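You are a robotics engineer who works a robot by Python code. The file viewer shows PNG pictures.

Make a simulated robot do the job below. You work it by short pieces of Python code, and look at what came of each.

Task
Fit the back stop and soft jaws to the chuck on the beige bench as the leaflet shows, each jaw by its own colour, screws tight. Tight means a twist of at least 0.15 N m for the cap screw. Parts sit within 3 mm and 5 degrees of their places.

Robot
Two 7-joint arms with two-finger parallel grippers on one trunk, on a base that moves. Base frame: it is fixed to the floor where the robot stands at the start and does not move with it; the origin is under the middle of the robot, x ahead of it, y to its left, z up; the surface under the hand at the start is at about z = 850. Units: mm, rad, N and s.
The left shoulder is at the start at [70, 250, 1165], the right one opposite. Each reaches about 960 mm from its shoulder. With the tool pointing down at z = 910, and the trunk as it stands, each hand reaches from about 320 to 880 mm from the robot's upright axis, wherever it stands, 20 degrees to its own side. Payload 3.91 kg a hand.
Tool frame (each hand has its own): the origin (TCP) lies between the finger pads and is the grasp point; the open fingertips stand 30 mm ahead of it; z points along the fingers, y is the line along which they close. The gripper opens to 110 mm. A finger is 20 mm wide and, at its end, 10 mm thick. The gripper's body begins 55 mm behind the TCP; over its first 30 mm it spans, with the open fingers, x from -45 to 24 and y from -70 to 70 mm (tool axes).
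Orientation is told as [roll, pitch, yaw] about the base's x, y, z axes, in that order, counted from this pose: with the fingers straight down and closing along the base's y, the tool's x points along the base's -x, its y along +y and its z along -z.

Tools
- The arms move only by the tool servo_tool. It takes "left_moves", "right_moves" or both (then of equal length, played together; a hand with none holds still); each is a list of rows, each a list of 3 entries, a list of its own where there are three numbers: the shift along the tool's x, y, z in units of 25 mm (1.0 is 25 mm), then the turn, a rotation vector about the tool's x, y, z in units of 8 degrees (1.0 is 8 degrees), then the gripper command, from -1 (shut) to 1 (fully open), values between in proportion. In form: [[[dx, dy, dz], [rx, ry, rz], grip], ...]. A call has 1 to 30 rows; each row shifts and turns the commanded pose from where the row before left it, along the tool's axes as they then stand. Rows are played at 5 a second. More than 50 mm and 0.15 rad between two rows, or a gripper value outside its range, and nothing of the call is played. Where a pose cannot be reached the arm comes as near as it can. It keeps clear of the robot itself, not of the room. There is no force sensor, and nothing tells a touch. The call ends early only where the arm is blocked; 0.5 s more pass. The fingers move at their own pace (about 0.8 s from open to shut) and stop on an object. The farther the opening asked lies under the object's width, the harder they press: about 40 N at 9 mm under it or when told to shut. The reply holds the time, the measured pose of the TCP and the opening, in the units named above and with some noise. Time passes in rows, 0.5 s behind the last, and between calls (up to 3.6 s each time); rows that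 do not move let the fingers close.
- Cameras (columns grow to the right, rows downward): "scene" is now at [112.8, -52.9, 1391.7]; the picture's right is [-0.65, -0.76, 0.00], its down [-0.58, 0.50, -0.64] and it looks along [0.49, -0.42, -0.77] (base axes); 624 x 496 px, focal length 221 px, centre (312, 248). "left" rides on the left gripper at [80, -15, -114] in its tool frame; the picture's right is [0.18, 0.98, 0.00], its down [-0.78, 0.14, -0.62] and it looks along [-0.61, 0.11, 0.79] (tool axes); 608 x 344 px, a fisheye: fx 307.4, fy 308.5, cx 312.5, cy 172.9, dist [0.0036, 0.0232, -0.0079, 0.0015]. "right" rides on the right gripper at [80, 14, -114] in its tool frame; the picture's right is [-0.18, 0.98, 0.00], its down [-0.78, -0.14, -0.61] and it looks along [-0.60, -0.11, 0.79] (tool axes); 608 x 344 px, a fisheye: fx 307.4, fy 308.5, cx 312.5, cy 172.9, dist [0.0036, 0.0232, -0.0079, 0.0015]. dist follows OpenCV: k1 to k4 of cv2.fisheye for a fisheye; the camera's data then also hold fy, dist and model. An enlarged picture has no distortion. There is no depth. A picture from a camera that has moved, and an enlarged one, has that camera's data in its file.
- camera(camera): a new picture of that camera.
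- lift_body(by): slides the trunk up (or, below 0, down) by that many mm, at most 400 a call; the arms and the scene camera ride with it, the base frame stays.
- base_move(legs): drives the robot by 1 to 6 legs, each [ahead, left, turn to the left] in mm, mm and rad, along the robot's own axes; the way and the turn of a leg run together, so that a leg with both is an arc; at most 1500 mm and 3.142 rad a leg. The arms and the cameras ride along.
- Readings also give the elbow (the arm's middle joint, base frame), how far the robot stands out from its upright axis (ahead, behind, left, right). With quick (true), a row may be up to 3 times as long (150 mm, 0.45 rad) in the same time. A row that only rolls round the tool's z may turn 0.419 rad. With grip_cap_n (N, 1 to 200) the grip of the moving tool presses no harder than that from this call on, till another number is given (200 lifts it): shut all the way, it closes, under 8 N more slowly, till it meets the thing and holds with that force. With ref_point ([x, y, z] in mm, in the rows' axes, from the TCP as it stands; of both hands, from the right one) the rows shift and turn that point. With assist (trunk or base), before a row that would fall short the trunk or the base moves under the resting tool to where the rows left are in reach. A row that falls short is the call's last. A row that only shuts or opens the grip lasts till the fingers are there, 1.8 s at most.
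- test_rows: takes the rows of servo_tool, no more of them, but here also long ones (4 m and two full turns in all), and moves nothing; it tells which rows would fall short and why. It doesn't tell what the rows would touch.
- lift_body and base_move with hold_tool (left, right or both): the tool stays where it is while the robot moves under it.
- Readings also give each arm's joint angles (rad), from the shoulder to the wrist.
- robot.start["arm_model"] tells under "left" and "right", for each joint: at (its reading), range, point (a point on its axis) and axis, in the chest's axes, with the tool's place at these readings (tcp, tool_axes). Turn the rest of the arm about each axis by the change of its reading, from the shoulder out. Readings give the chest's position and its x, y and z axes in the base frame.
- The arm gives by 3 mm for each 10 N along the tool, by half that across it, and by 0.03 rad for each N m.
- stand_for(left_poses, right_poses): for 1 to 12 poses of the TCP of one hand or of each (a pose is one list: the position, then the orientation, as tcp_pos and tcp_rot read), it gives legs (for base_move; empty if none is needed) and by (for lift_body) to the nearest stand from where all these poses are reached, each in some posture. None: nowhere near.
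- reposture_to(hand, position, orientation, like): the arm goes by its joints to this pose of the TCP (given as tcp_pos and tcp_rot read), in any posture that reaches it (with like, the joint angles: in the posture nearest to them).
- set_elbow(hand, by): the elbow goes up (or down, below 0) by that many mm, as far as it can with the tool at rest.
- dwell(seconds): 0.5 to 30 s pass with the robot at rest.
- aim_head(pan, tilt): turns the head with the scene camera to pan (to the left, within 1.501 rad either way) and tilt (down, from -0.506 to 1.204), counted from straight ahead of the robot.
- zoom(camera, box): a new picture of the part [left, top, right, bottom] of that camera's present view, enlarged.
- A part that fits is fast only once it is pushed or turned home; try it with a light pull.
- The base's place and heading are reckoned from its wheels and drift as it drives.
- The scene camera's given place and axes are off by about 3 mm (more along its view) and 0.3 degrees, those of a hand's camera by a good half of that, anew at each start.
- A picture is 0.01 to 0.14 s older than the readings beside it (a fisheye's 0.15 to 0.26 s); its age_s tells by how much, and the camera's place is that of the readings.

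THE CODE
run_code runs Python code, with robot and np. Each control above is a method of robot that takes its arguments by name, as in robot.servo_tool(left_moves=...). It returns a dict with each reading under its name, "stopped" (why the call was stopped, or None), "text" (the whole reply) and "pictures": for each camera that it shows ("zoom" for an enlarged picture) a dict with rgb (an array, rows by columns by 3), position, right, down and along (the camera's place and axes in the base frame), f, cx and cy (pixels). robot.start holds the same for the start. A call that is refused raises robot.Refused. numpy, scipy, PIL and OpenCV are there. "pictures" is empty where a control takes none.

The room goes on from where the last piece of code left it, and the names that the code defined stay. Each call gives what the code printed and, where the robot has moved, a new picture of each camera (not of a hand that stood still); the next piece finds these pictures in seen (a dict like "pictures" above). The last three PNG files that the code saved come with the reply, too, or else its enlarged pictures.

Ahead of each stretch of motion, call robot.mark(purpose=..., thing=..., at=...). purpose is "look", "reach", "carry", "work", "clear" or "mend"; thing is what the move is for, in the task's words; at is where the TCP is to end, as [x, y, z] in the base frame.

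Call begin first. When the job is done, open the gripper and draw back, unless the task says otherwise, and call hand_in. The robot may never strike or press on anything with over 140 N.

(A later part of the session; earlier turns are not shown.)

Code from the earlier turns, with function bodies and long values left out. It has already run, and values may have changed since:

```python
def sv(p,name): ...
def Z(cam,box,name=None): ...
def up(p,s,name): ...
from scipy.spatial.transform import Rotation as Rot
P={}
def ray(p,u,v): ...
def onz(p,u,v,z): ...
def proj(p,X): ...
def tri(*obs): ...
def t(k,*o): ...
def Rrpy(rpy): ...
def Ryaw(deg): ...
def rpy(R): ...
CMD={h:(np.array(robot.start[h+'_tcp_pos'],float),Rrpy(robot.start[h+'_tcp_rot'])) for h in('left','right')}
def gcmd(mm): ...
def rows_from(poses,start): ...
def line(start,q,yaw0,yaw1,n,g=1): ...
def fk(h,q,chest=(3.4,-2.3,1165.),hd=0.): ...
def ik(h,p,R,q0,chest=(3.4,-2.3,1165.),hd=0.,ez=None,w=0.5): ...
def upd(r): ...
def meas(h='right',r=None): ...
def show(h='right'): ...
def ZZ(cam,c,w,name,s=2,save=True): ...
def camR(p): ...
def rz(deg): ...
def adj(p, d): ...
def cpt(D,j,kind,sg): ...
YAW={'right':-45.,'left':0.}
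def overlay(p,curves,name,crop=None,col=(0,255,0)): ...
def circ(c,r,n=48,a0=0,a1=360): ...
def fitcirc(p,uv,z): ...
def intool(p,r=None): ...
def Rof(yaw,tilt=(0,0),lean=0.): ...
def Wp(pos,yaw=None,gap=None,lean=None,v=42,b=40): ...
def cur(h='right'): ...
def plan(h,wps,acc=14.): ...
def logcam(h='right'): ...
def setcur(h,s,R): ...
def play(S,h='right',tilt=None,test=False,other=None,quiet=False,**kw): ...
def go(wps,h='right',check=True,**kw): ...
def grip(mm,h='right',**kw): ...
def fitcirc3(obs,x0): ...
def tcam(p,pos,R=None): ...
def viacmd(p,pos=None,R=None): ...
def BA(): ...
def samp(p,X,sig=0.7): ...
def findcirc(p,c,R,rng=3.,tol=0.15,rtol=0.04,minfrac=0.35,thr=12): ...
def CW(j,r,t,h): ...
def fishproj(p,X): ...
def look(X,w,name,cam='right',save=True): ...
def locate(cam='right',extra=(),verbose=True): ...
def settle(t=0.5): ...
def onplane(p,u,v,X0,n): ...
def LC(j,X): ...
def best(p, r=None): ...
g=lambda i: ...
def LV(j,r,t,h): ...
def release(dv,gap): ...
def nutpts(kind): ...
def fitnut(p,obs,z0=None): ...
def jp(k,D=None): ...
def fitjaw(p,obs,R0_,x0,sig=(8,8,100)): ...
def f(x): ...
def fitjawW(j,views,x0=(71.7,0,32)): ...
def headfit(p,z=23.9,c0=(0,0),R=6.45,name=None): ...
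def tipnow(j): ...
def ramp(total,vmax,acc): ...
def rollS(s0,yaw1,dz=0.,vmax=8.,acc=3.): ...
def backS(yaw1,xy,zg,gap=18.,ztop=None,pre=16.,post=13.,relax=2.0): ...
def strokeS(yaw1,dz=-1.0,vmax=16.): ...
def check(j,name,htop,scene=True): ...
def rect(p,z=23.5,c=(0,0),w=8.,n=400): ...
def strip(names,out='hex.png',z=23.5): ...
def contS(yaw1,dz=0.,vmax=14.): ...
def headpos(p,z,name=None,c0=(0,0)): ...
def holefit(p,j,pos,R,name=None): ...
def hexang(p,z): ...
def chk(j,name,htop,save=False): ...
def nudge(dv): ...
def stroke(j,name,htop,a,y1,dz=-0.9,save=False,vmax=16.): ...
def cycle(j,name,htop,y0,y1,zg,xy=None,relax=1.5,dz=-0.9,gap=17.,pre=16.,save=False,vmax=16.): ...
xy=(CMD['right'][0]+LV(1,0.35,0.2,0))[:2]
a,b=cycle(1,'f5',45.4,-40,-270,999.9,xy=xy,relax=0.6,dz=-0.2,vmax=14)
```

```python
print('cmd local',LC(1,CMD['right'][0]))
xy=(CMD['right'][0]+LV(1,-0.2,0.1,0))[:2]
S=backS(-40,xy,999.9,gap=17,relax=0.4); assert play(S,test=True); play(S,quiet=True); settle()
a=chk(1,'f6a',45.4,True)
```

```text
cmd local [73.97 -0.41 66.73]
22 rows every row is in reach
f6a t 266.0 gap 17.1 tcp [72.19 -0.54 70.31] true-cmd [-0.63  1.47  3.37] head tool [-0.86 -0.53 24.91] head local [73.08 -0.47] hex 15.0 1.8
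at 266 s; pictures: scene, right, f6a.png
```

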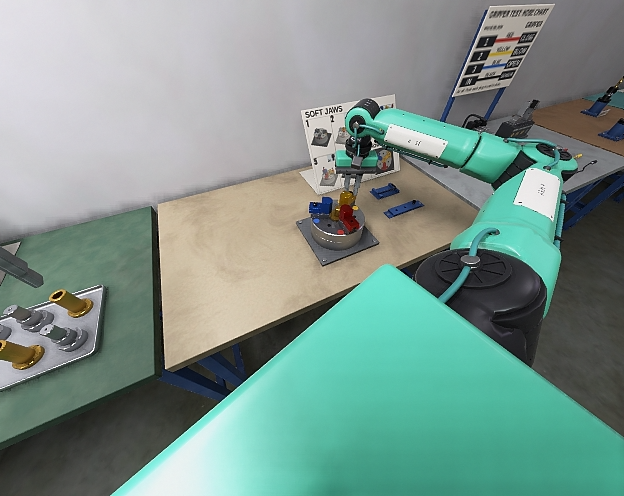

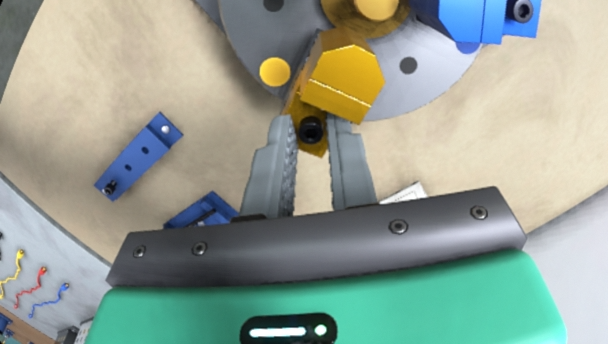

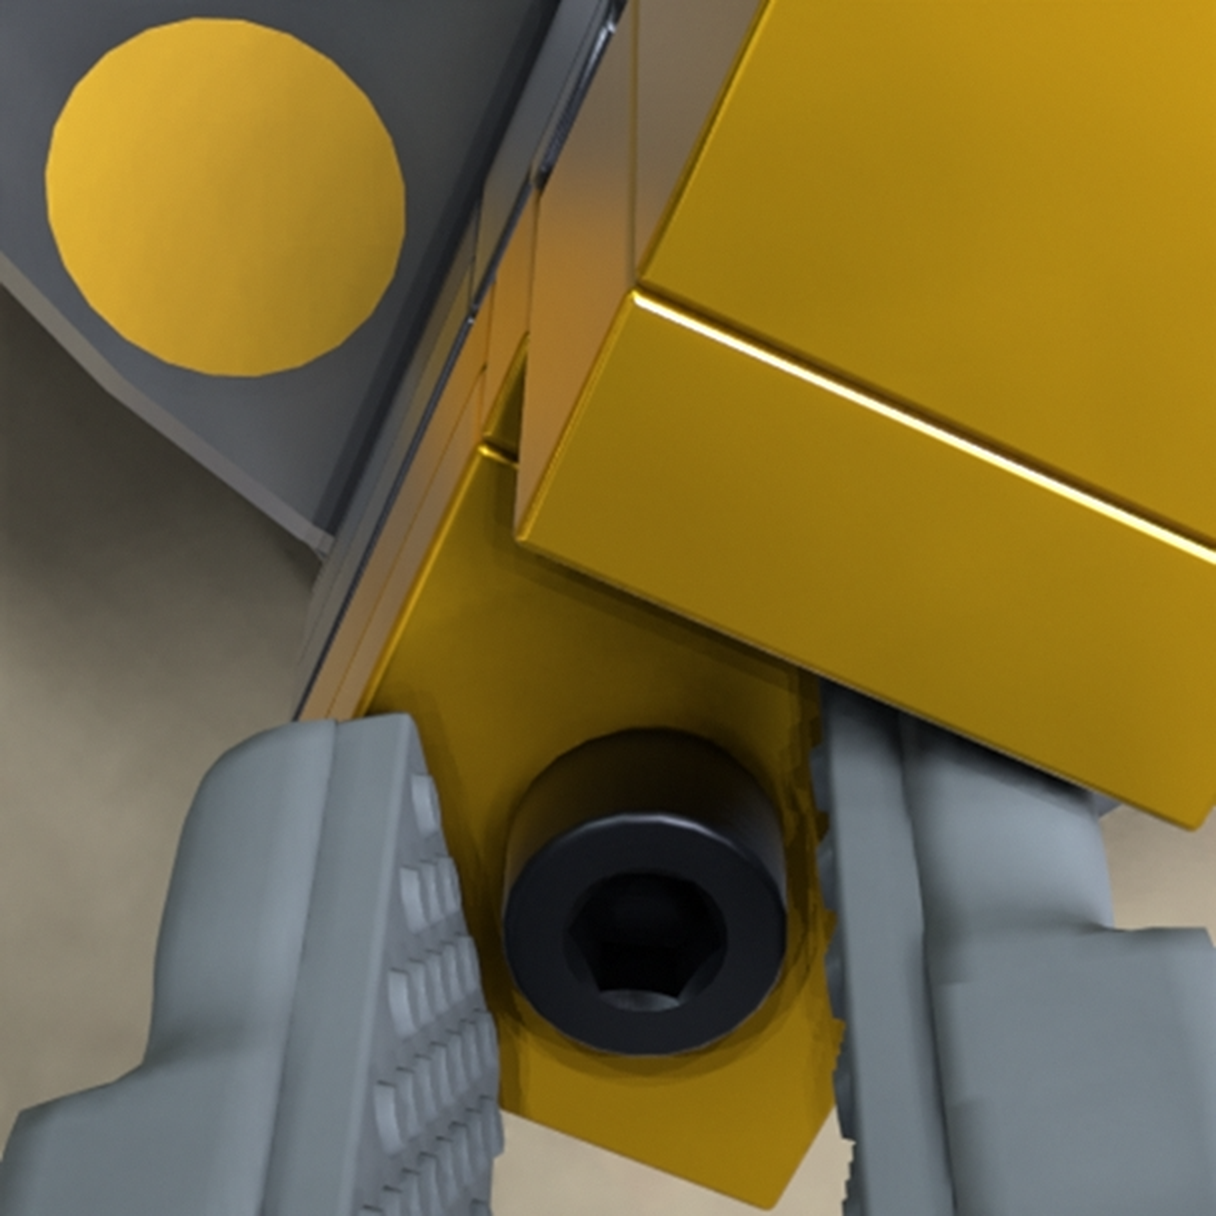

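```python
S=strokeS(-228,dz=-0.2,vmax=13)
for i,s in enumerate(S): s[:3]+=LV(1,-0.8,0,0)*min(1,i/3)
assert play(S,test=True); play(S,quiet=True); settle()
b=chk(1,'f6b',45.4); print('slip mod 60',(a['hex']-b['hex'])%60)
play(contS(-252),quiet=True); settle(); c_=chk(1,'f6c',45.4,True); print('last 24 deg slip',(b['hex']-c_['hex']+30)%60-30)
strip(['f6a','f6b','f6c'],z=24.5)
```

```text
19 rows every row is in reach
f6b t 270.9 gap 12.2 tcp [73.08 -0.16 69.85] true-cmd [ 0.17 -0.06  3.12] head tool [-0.02  0.02 24.45] head local [73.15 -0.26] hex 12.0 2.1
slip mod 60 3.0
f6c t 272.7 gap 12.2 tcp [72.62 -0.42 70.03] true-cmd [-0.19  0.31  3.3 ] head tool [ 0.4  -0.04 24.63] head local [73.03 -0.45] hex 49.5 2.0
last 24 deg slip 22.5
at 273 s; pictures: scene, right, f6c.png, hex.png
```

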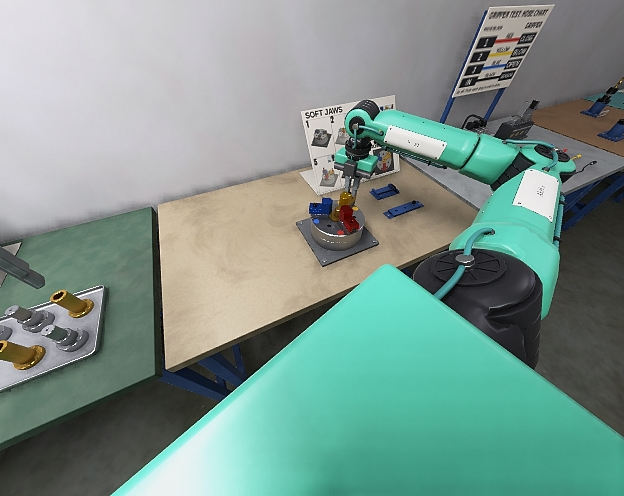

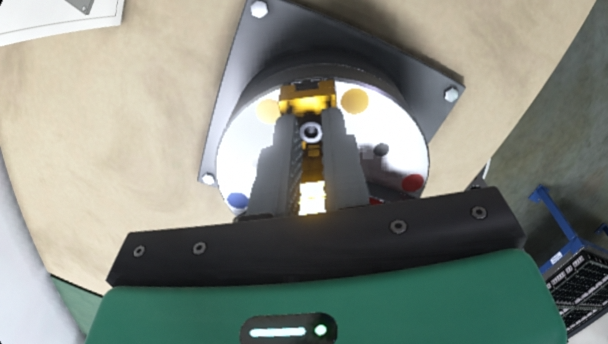

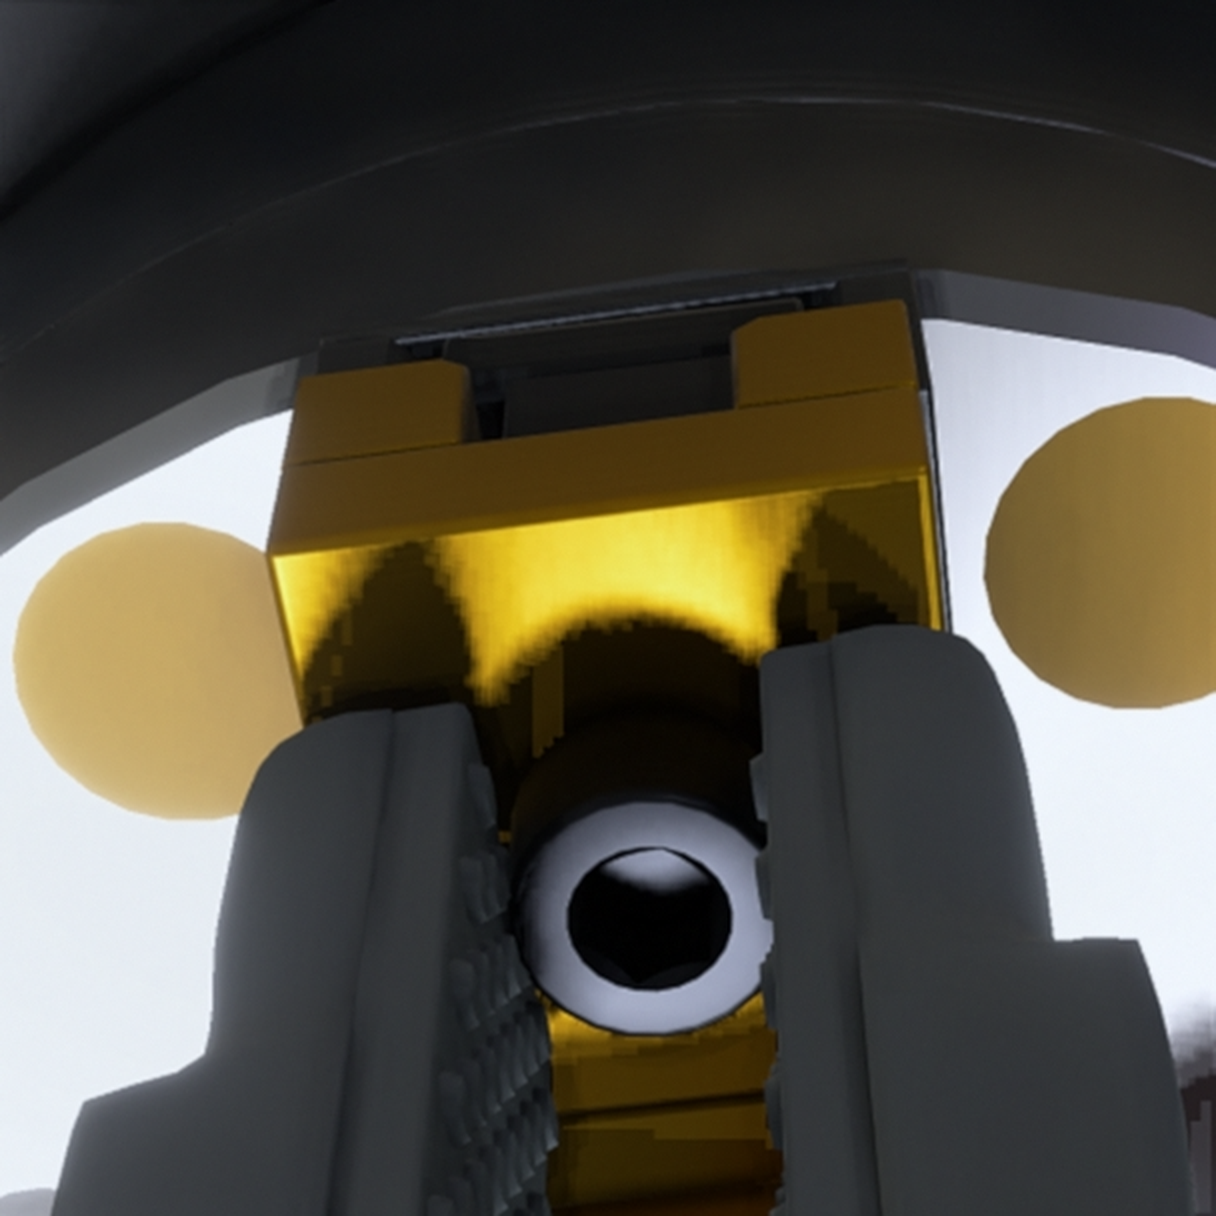

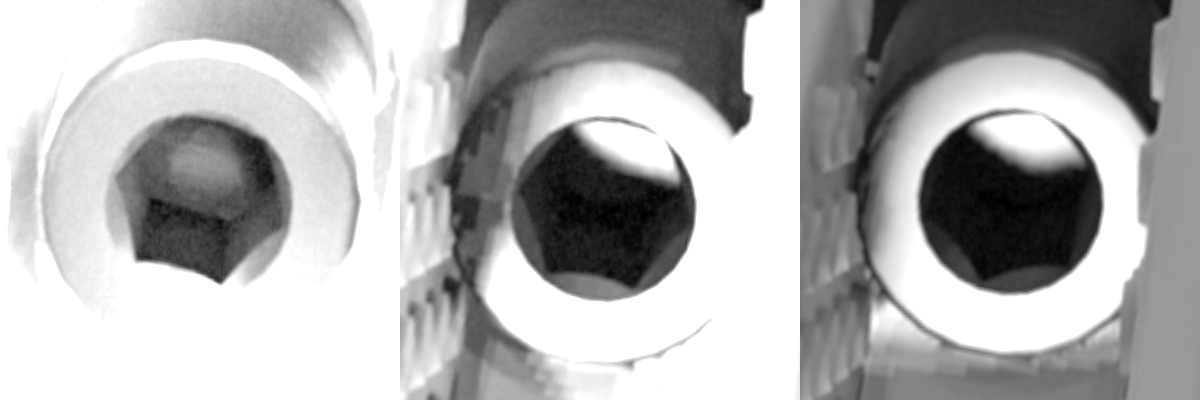

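```python
play(contS(-288),quiet=True); settle(); d_=chk(1,'f6d',45.4,True); print('slip',(c_['hex']-d_['hex'])%60)
strip(['f6b','f6c','f6d'],z=24.5)
```

```text
f6d t 274.9 gap 12.1 tcp [72.26 -0.23 69.88] true-cmd [-0.1   0.71  3.15] head tool [ 1.01 -0.06 24.48] head local [73.15 -0.63] hex 13.5 2.0
slip 36.0
at 275 s; pictures: scene, right, f6d.png, hex.png
```

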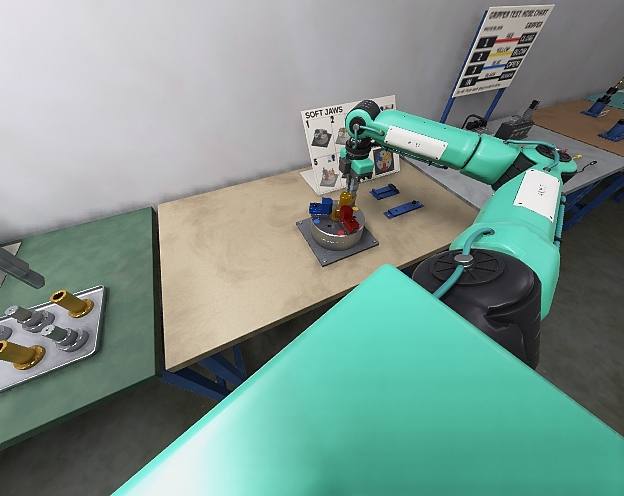

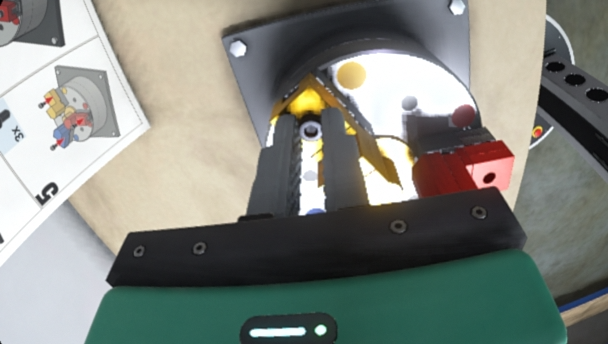

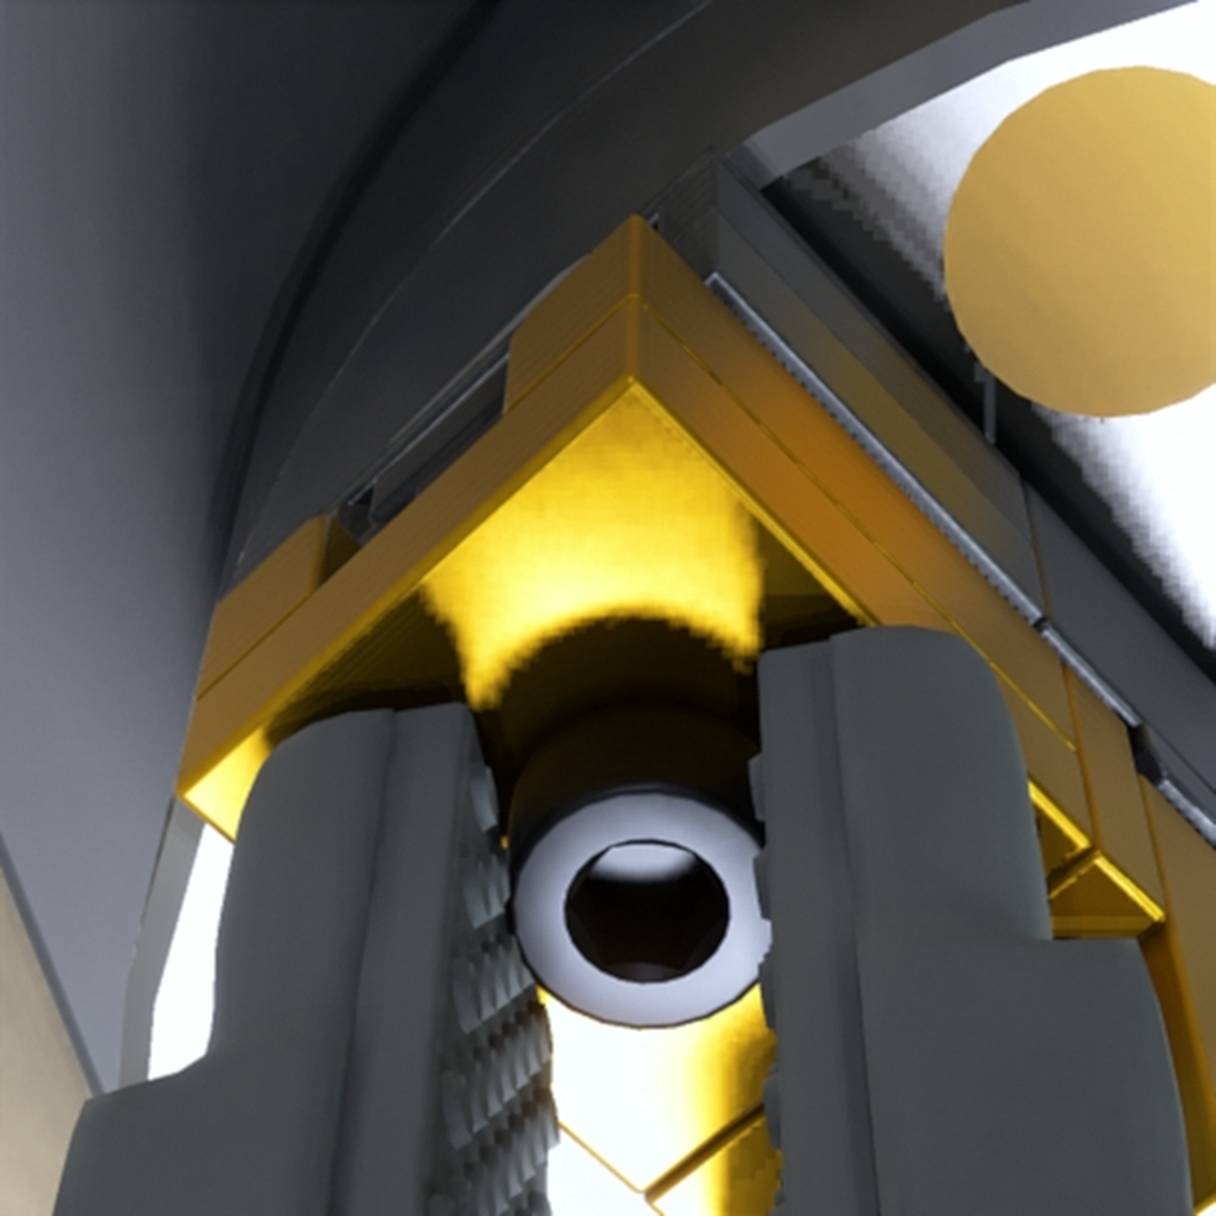

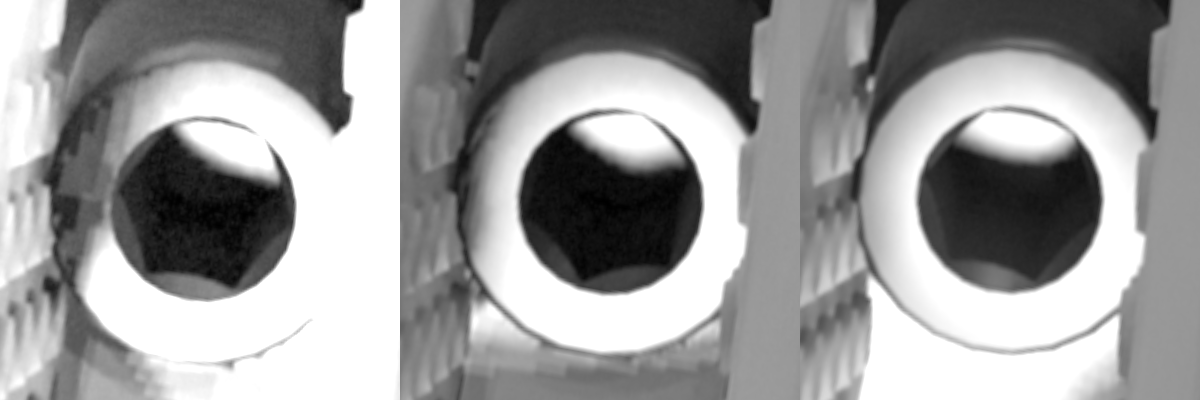

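```python
for nm,x,yw in (('f6a',a,-40),('f6b',b,-228),('f6c',c_,-252),('f6d',d_,-288)):
    print(nm,1000*Rot.from_matrix(x['R']@Rof(yw).T).as_rotvec())
s=cur(); S=[]
for dz in (2.5,6.5,10.):
    t=s.copy(); t[2]+=dz; S.append(t)
play(S); settle()
e_=chk(1,'f6e',45.4,True)
print('rot',1000*Rot.from_matrix(e_['R']@Rof(-288).T).as_rotvec())
```

```text
f6a [ 4.55  0.43 -7.71]
f6b [-4.06  2.07 -3.27]
f6c [-1.44  3.54 -4.75]
f6d [ 0.66 -3.96 -2.71]
stopped None t 275.6 pos [473.8, -527.0, 1000.7] rot [ 0.29 -0.17 71.85] gap 12.1 q [0.991, 1.477, -0.894, 1.883, -1.587, 1.681, 2.276] elbow [118.9, -646.6, 1153.9] cmd [ 473.27 -527.14 1009.7 ] [ 0.  0. 72.]
cam in read [  80.3    13.49 -113.18] in cmd [  80.31   12.68 -104.  ] rot [-485.11 -577.74 1678.55]
f6e t 276.1 gap 12.1 tcp [72.51 -0.01 70.02] true-cmd [ 0.17  0.53 -6.72] head tool [ 0.98 -0.05 24.62] head local [73.18 -0.59] hex 12.0 2.0
rot [ 6.04  5.36 -3.64]
at 276 s; pictures: scene, f6e.png
```

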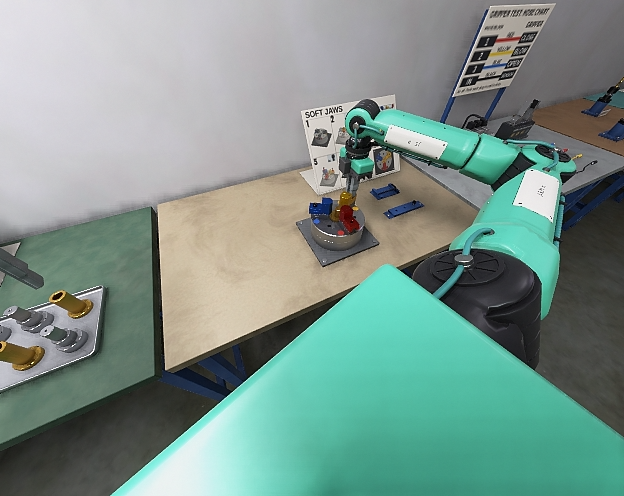

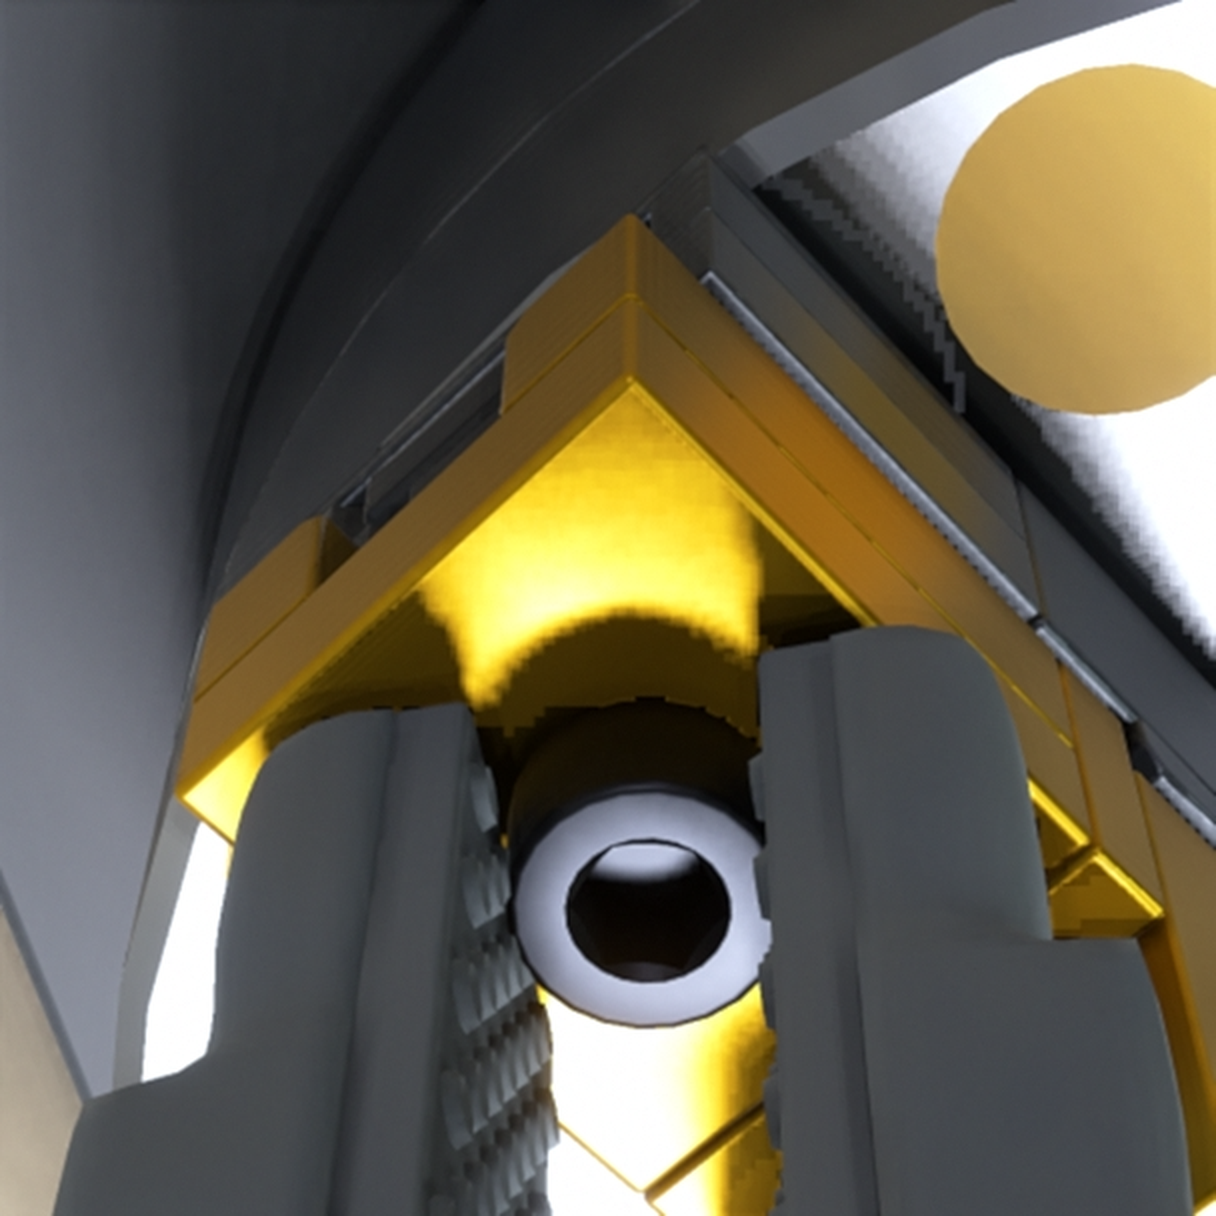

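```python
c=CMD['right'][0].copy(); c[2]-=8.5
robot.mark(purpose='clear',thing='cap screw',at=[float(c[0]),float(c[1]),1026.])
s=cur(); a0=s.copy(); a0[2]-=4.5; a1=s.copy(); a1[2]-=8.5; a2=a1.copy(); a2[4]=17
S=[a0,a1,a2.copy(),a2.copy()]
for dz,dy in ((5,1),(14,6),(25,13)):
    t=a2.copy(); t[2]+=dz; t[3]+=dy; S.append(t)
play(S,quiet=True)
T3=np.array([365.4,-785.0])
robot.mark(purpose='reach',thing='cap screw',at=[float(T3[0]),float(T3[1]),900.])
go([Wp([c[0]-3,c[1]-20,1038],-262,20,b=15),Wp([415,-670,1020],-200,24,b=70),Wp([T3[0],T3[1],965],-146,24,b=40),Wp([T3[0],T3[1],918],-135,24)])
settle()
p=ZZ('right',(308,95),102,'g0')
print(headpos(p,41.5,'g0o.png'))
look(CW(1,72,0,44),26,'g0s',cam='scene')
```

```text
21 rows every row is in reach
stopped None t 282.8 pos [363.6, -785.1, 918.6] rot [  -0.23    0.06 -135.33] gap 24.2 q [0.843, 1.756, -1.171, 1.41, -1.391, 1.281, -1.126] elbow [32.0, -646.4, 1211.2] cmd [ 365.4 -785.   918. ] [   0.    0. -135.]
cam in read [  79.34   16.7  -111.59] in cmd [  77.78   16.4  -112.2 ] rot [-482.41 -579.96 1677.93]
(array([ 3.46,  1.88, 41.5 ]), array([ 1.81,  1.6 , 44.83]), np.float64(6.241286442925093), np.float64(0.7555555555555555))
at 283 s; pictures: scene, right, g0.png, g0o.png, g0s.png
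```

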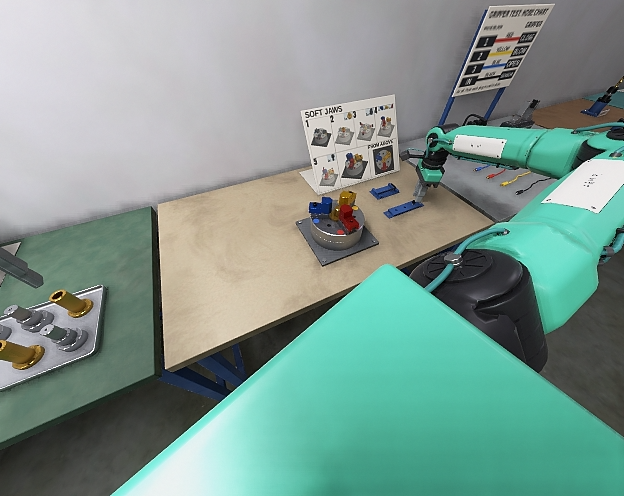

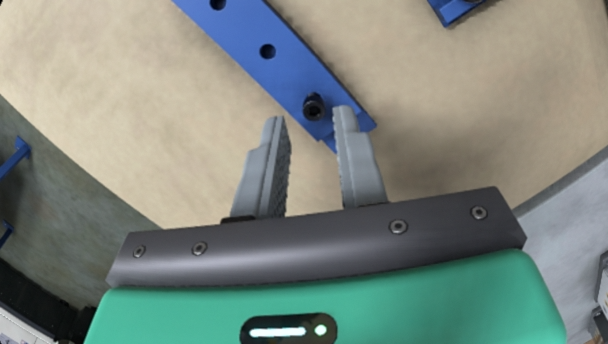

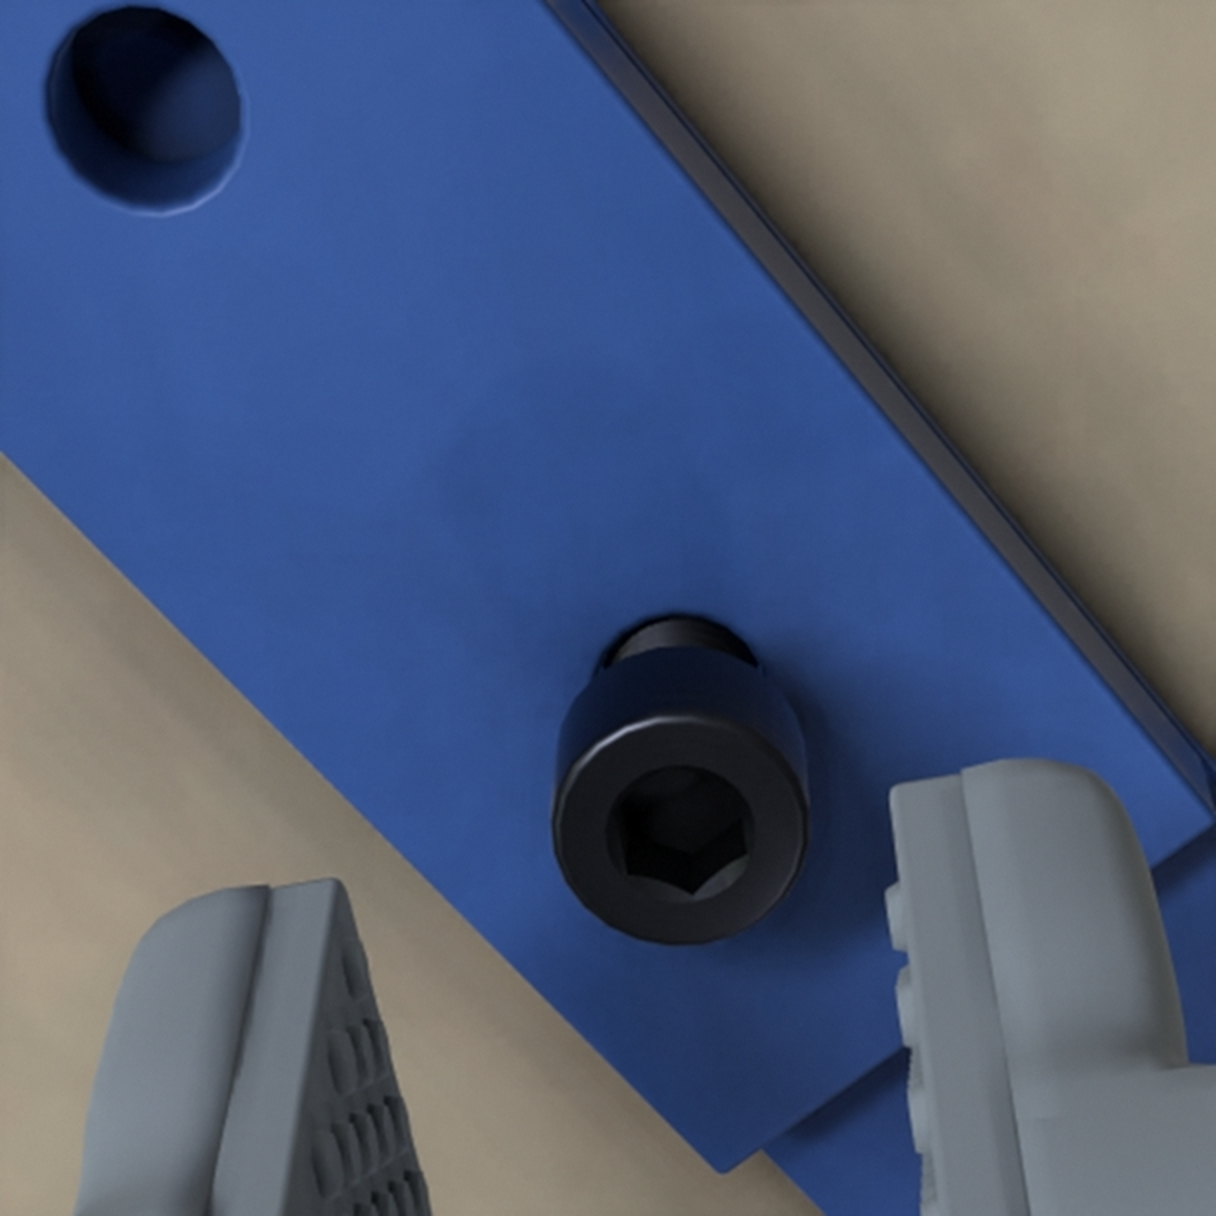

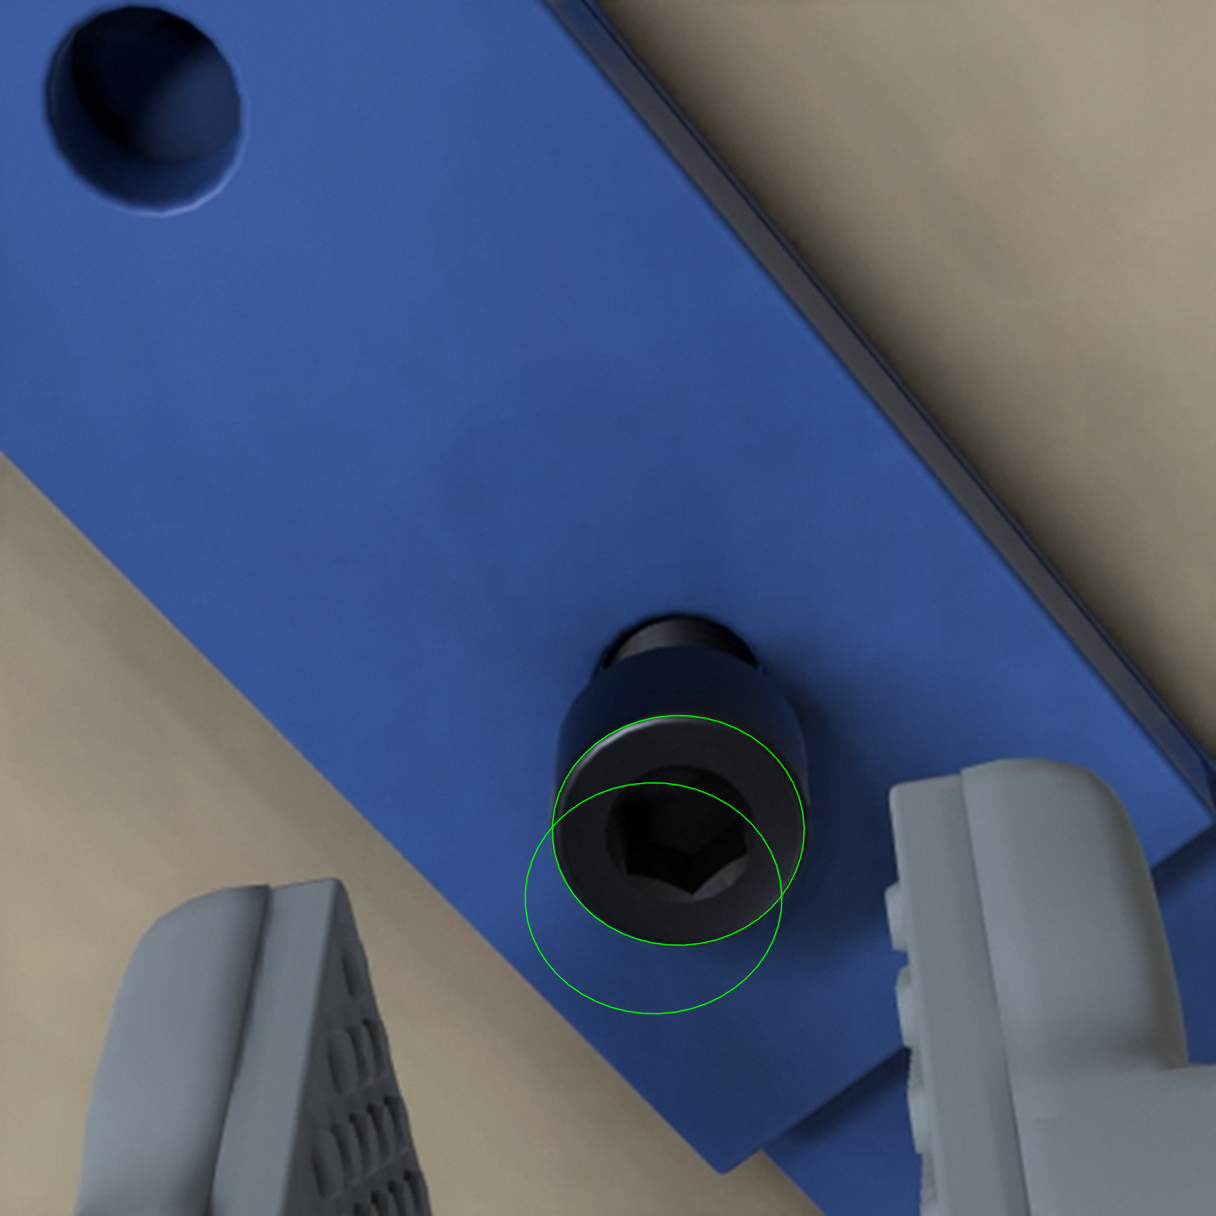

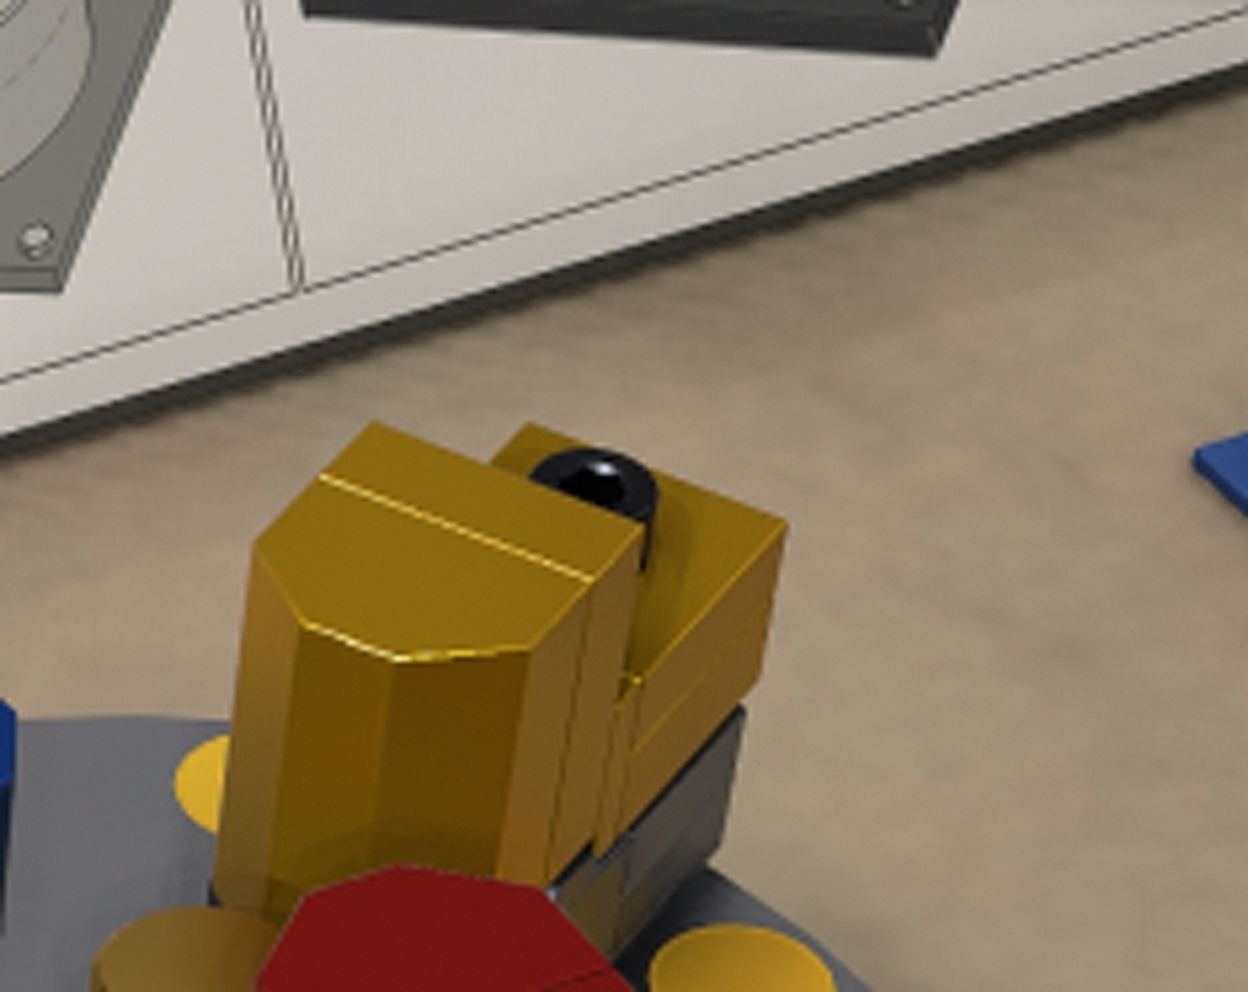

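```python
Rt=CMD['right'][1]; dv=Rt@np.array([2.0,1.1,20.0]); c=CMD['right'][0]+dv
go([Wp(c+[0,0,10],gap=21,v=8,b=5),Wp(c,gap=19,v=5)])
settle()
p=ZZ('right',(308,108),102,'g1')
print(headpos(p,23.5,'g1o.png'))
```

```text
4 rows every row is in reach
stopped None t 284.7 pos [366.4, -784.5, 900.5] rot [  -0.23    0.06 -135.45] gap 18.8 q [0.834, 1.742, -1.185, 1.405, -1.391, 1.257, -1.121] elbow [37.5, -647.7, 1203.3] cmd [ 367.59 -784.36  898.  ] [   0.    0. -135.]
cam in read [  80.99   15.33 -111.08] in cmd [  79.81   15.66 -113.6 ] rot [-482.57 -578.69 1676.69]
(array([-0.27,  0.6 , 23.5 ]), array([-1.6 ,  0.36, 25.75]), np.float64(6.272621500026779), np.float64(0.7222222222222222))
at 285 s; pictures: scene, right, g1.png, g1o.png
```

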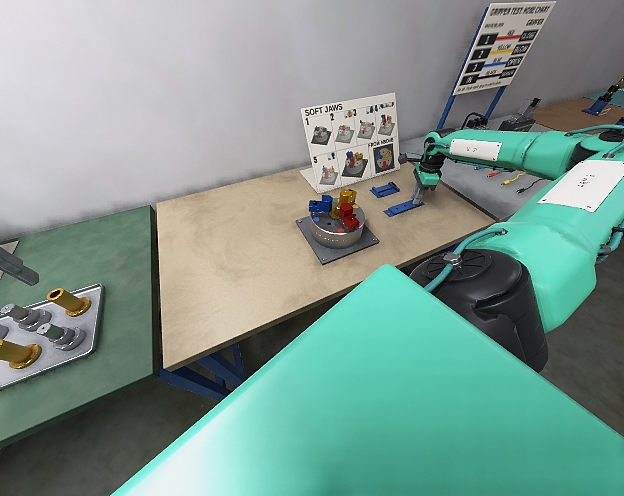

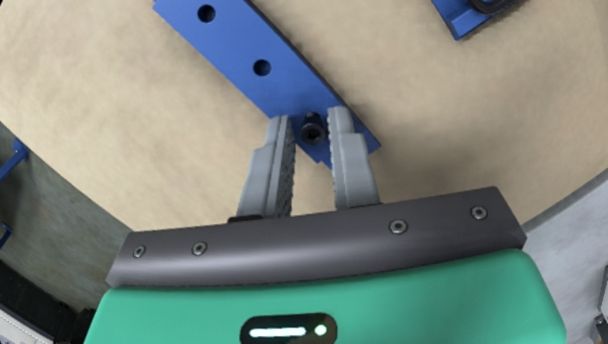

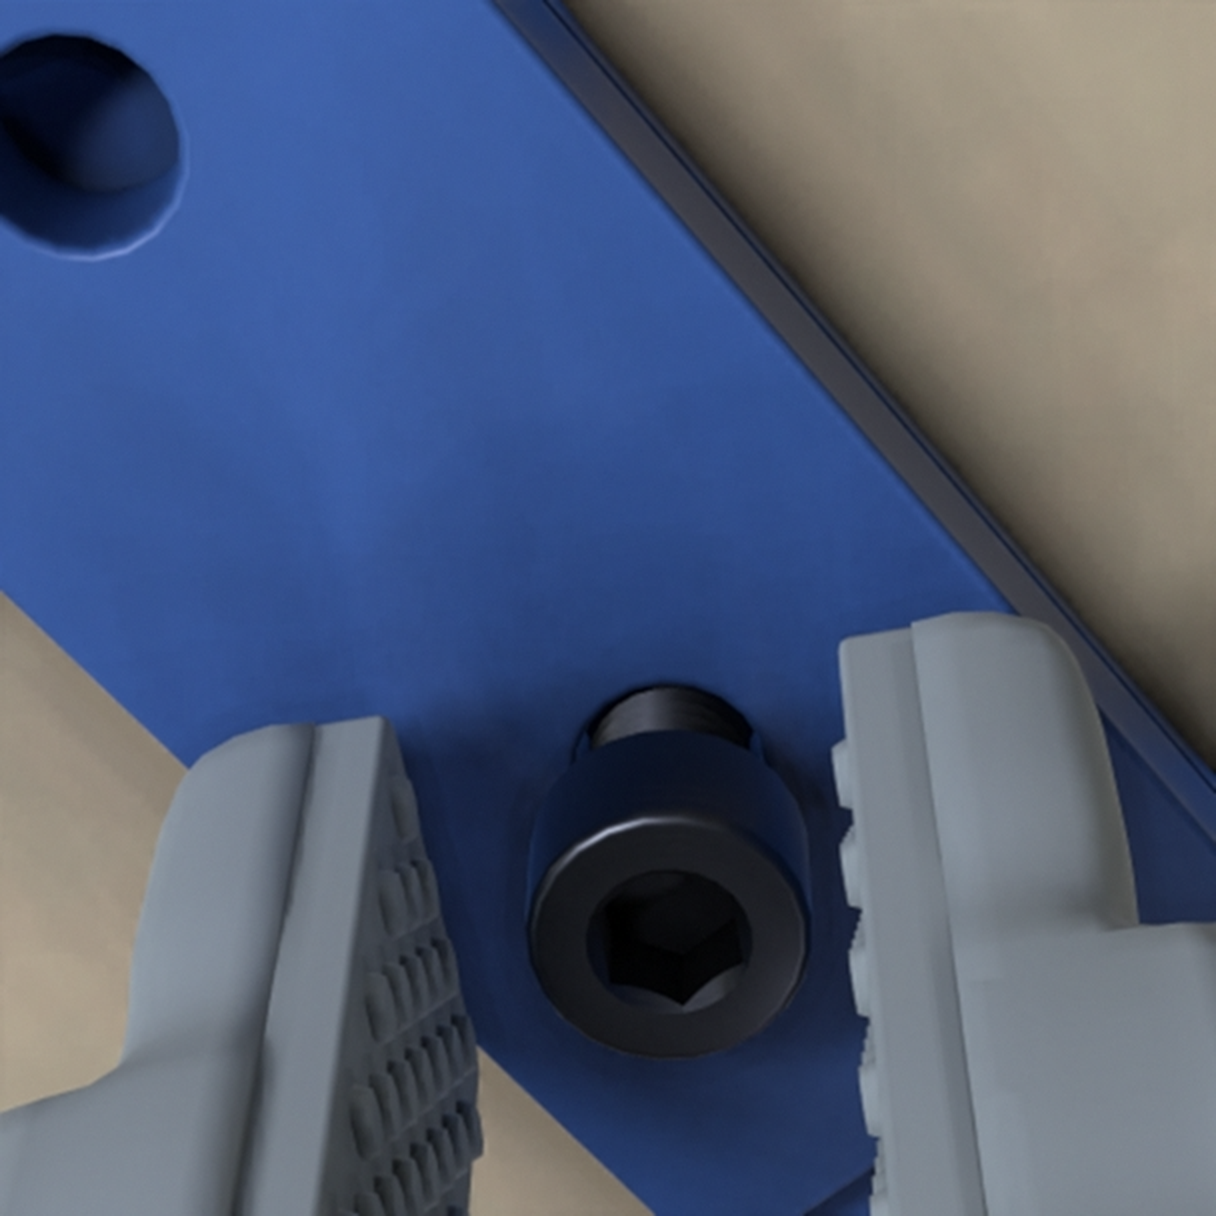

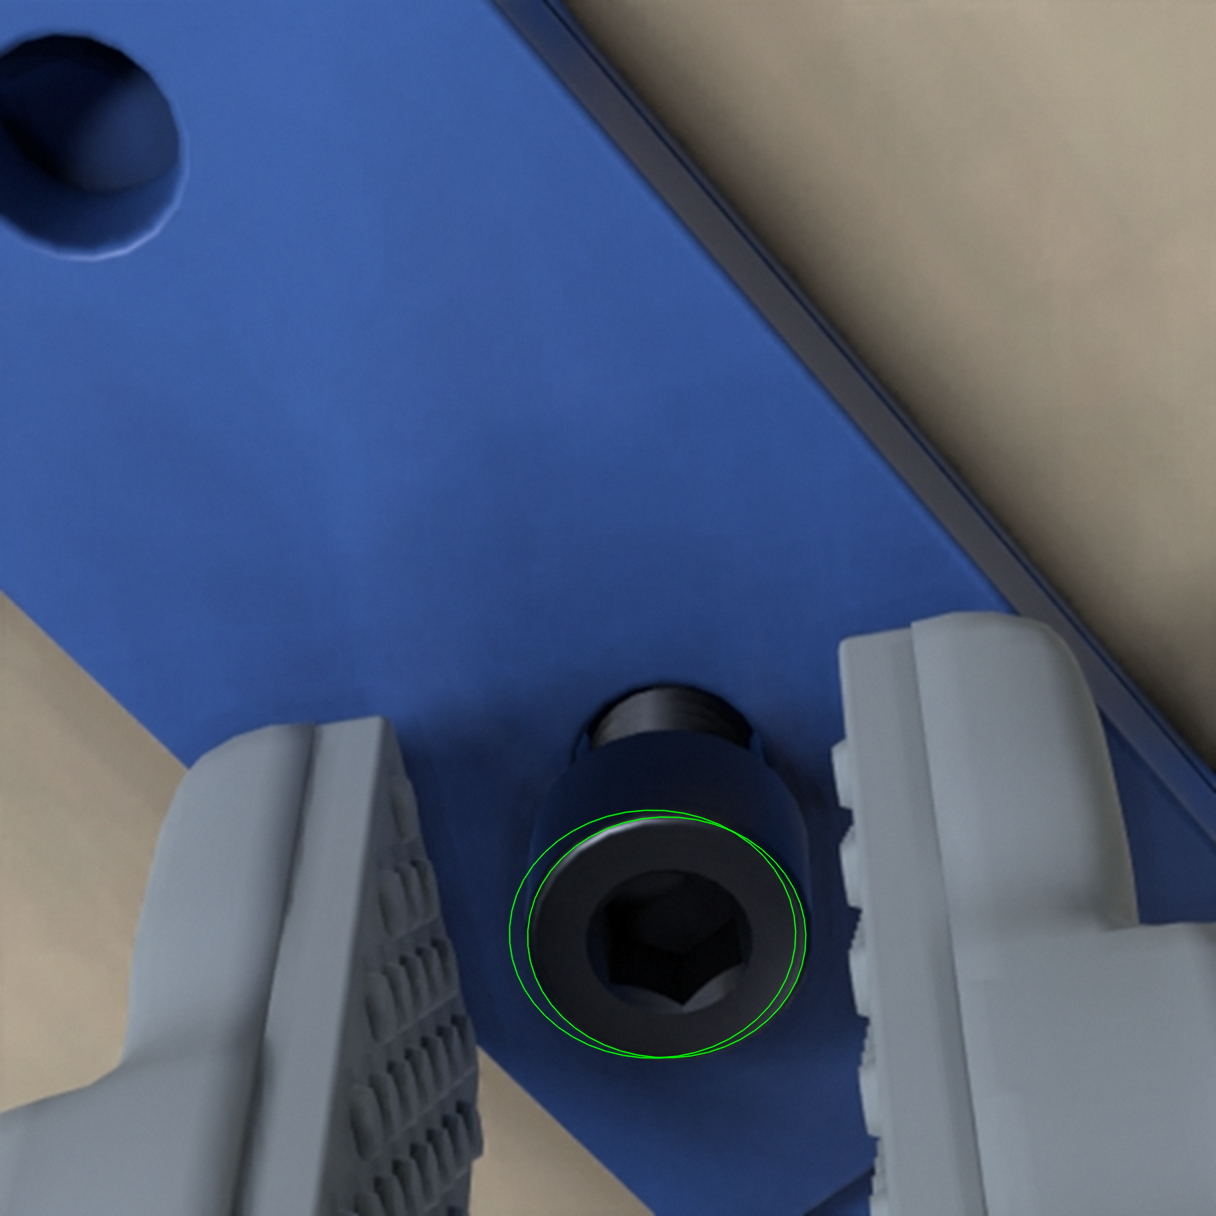

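```python
Rt=CMD['right'][1]; s=cur(); s[:3]+=Rt@np.array([-0.65,0.35,0.5]); s[4]=15.5
play([s]); settle()
p=ZZ('right',(308,108),102,'g2')
print(headpos(p,23.8,'g2o.png'), hexang(p,23.8))
```

```text
stopped None t 286.1 pos [366.4, -784.4, 898.7] rot [  -0.11    0.06 -135.45] gap 15.1 q [0.833, 1.742, -1.187, 1.405, -1.391, 1.25, -1.122] elbow [37.5, -647.7, 1203.3] cmd [ 367.38 -785.07  897.5 ] [   0.    0. -135.]
cam in read [  78.45   15.71 -113.35] in cmd [  77.99   15.38 -114.6 ] rot [-481.98 -576.19 1677.27]
(array([ 0.  ,  0.15, 23.8 ]), array([ 0.33,  0.21, 23.23]), np.float64(6.40499288295854), np.float64(0.6666666666666666)) (np.float64(30.0), np.float64(1.8), array([0.  , 0.15]))
at 287 s; pictures: scene, right, g2.png, g2o.png
```

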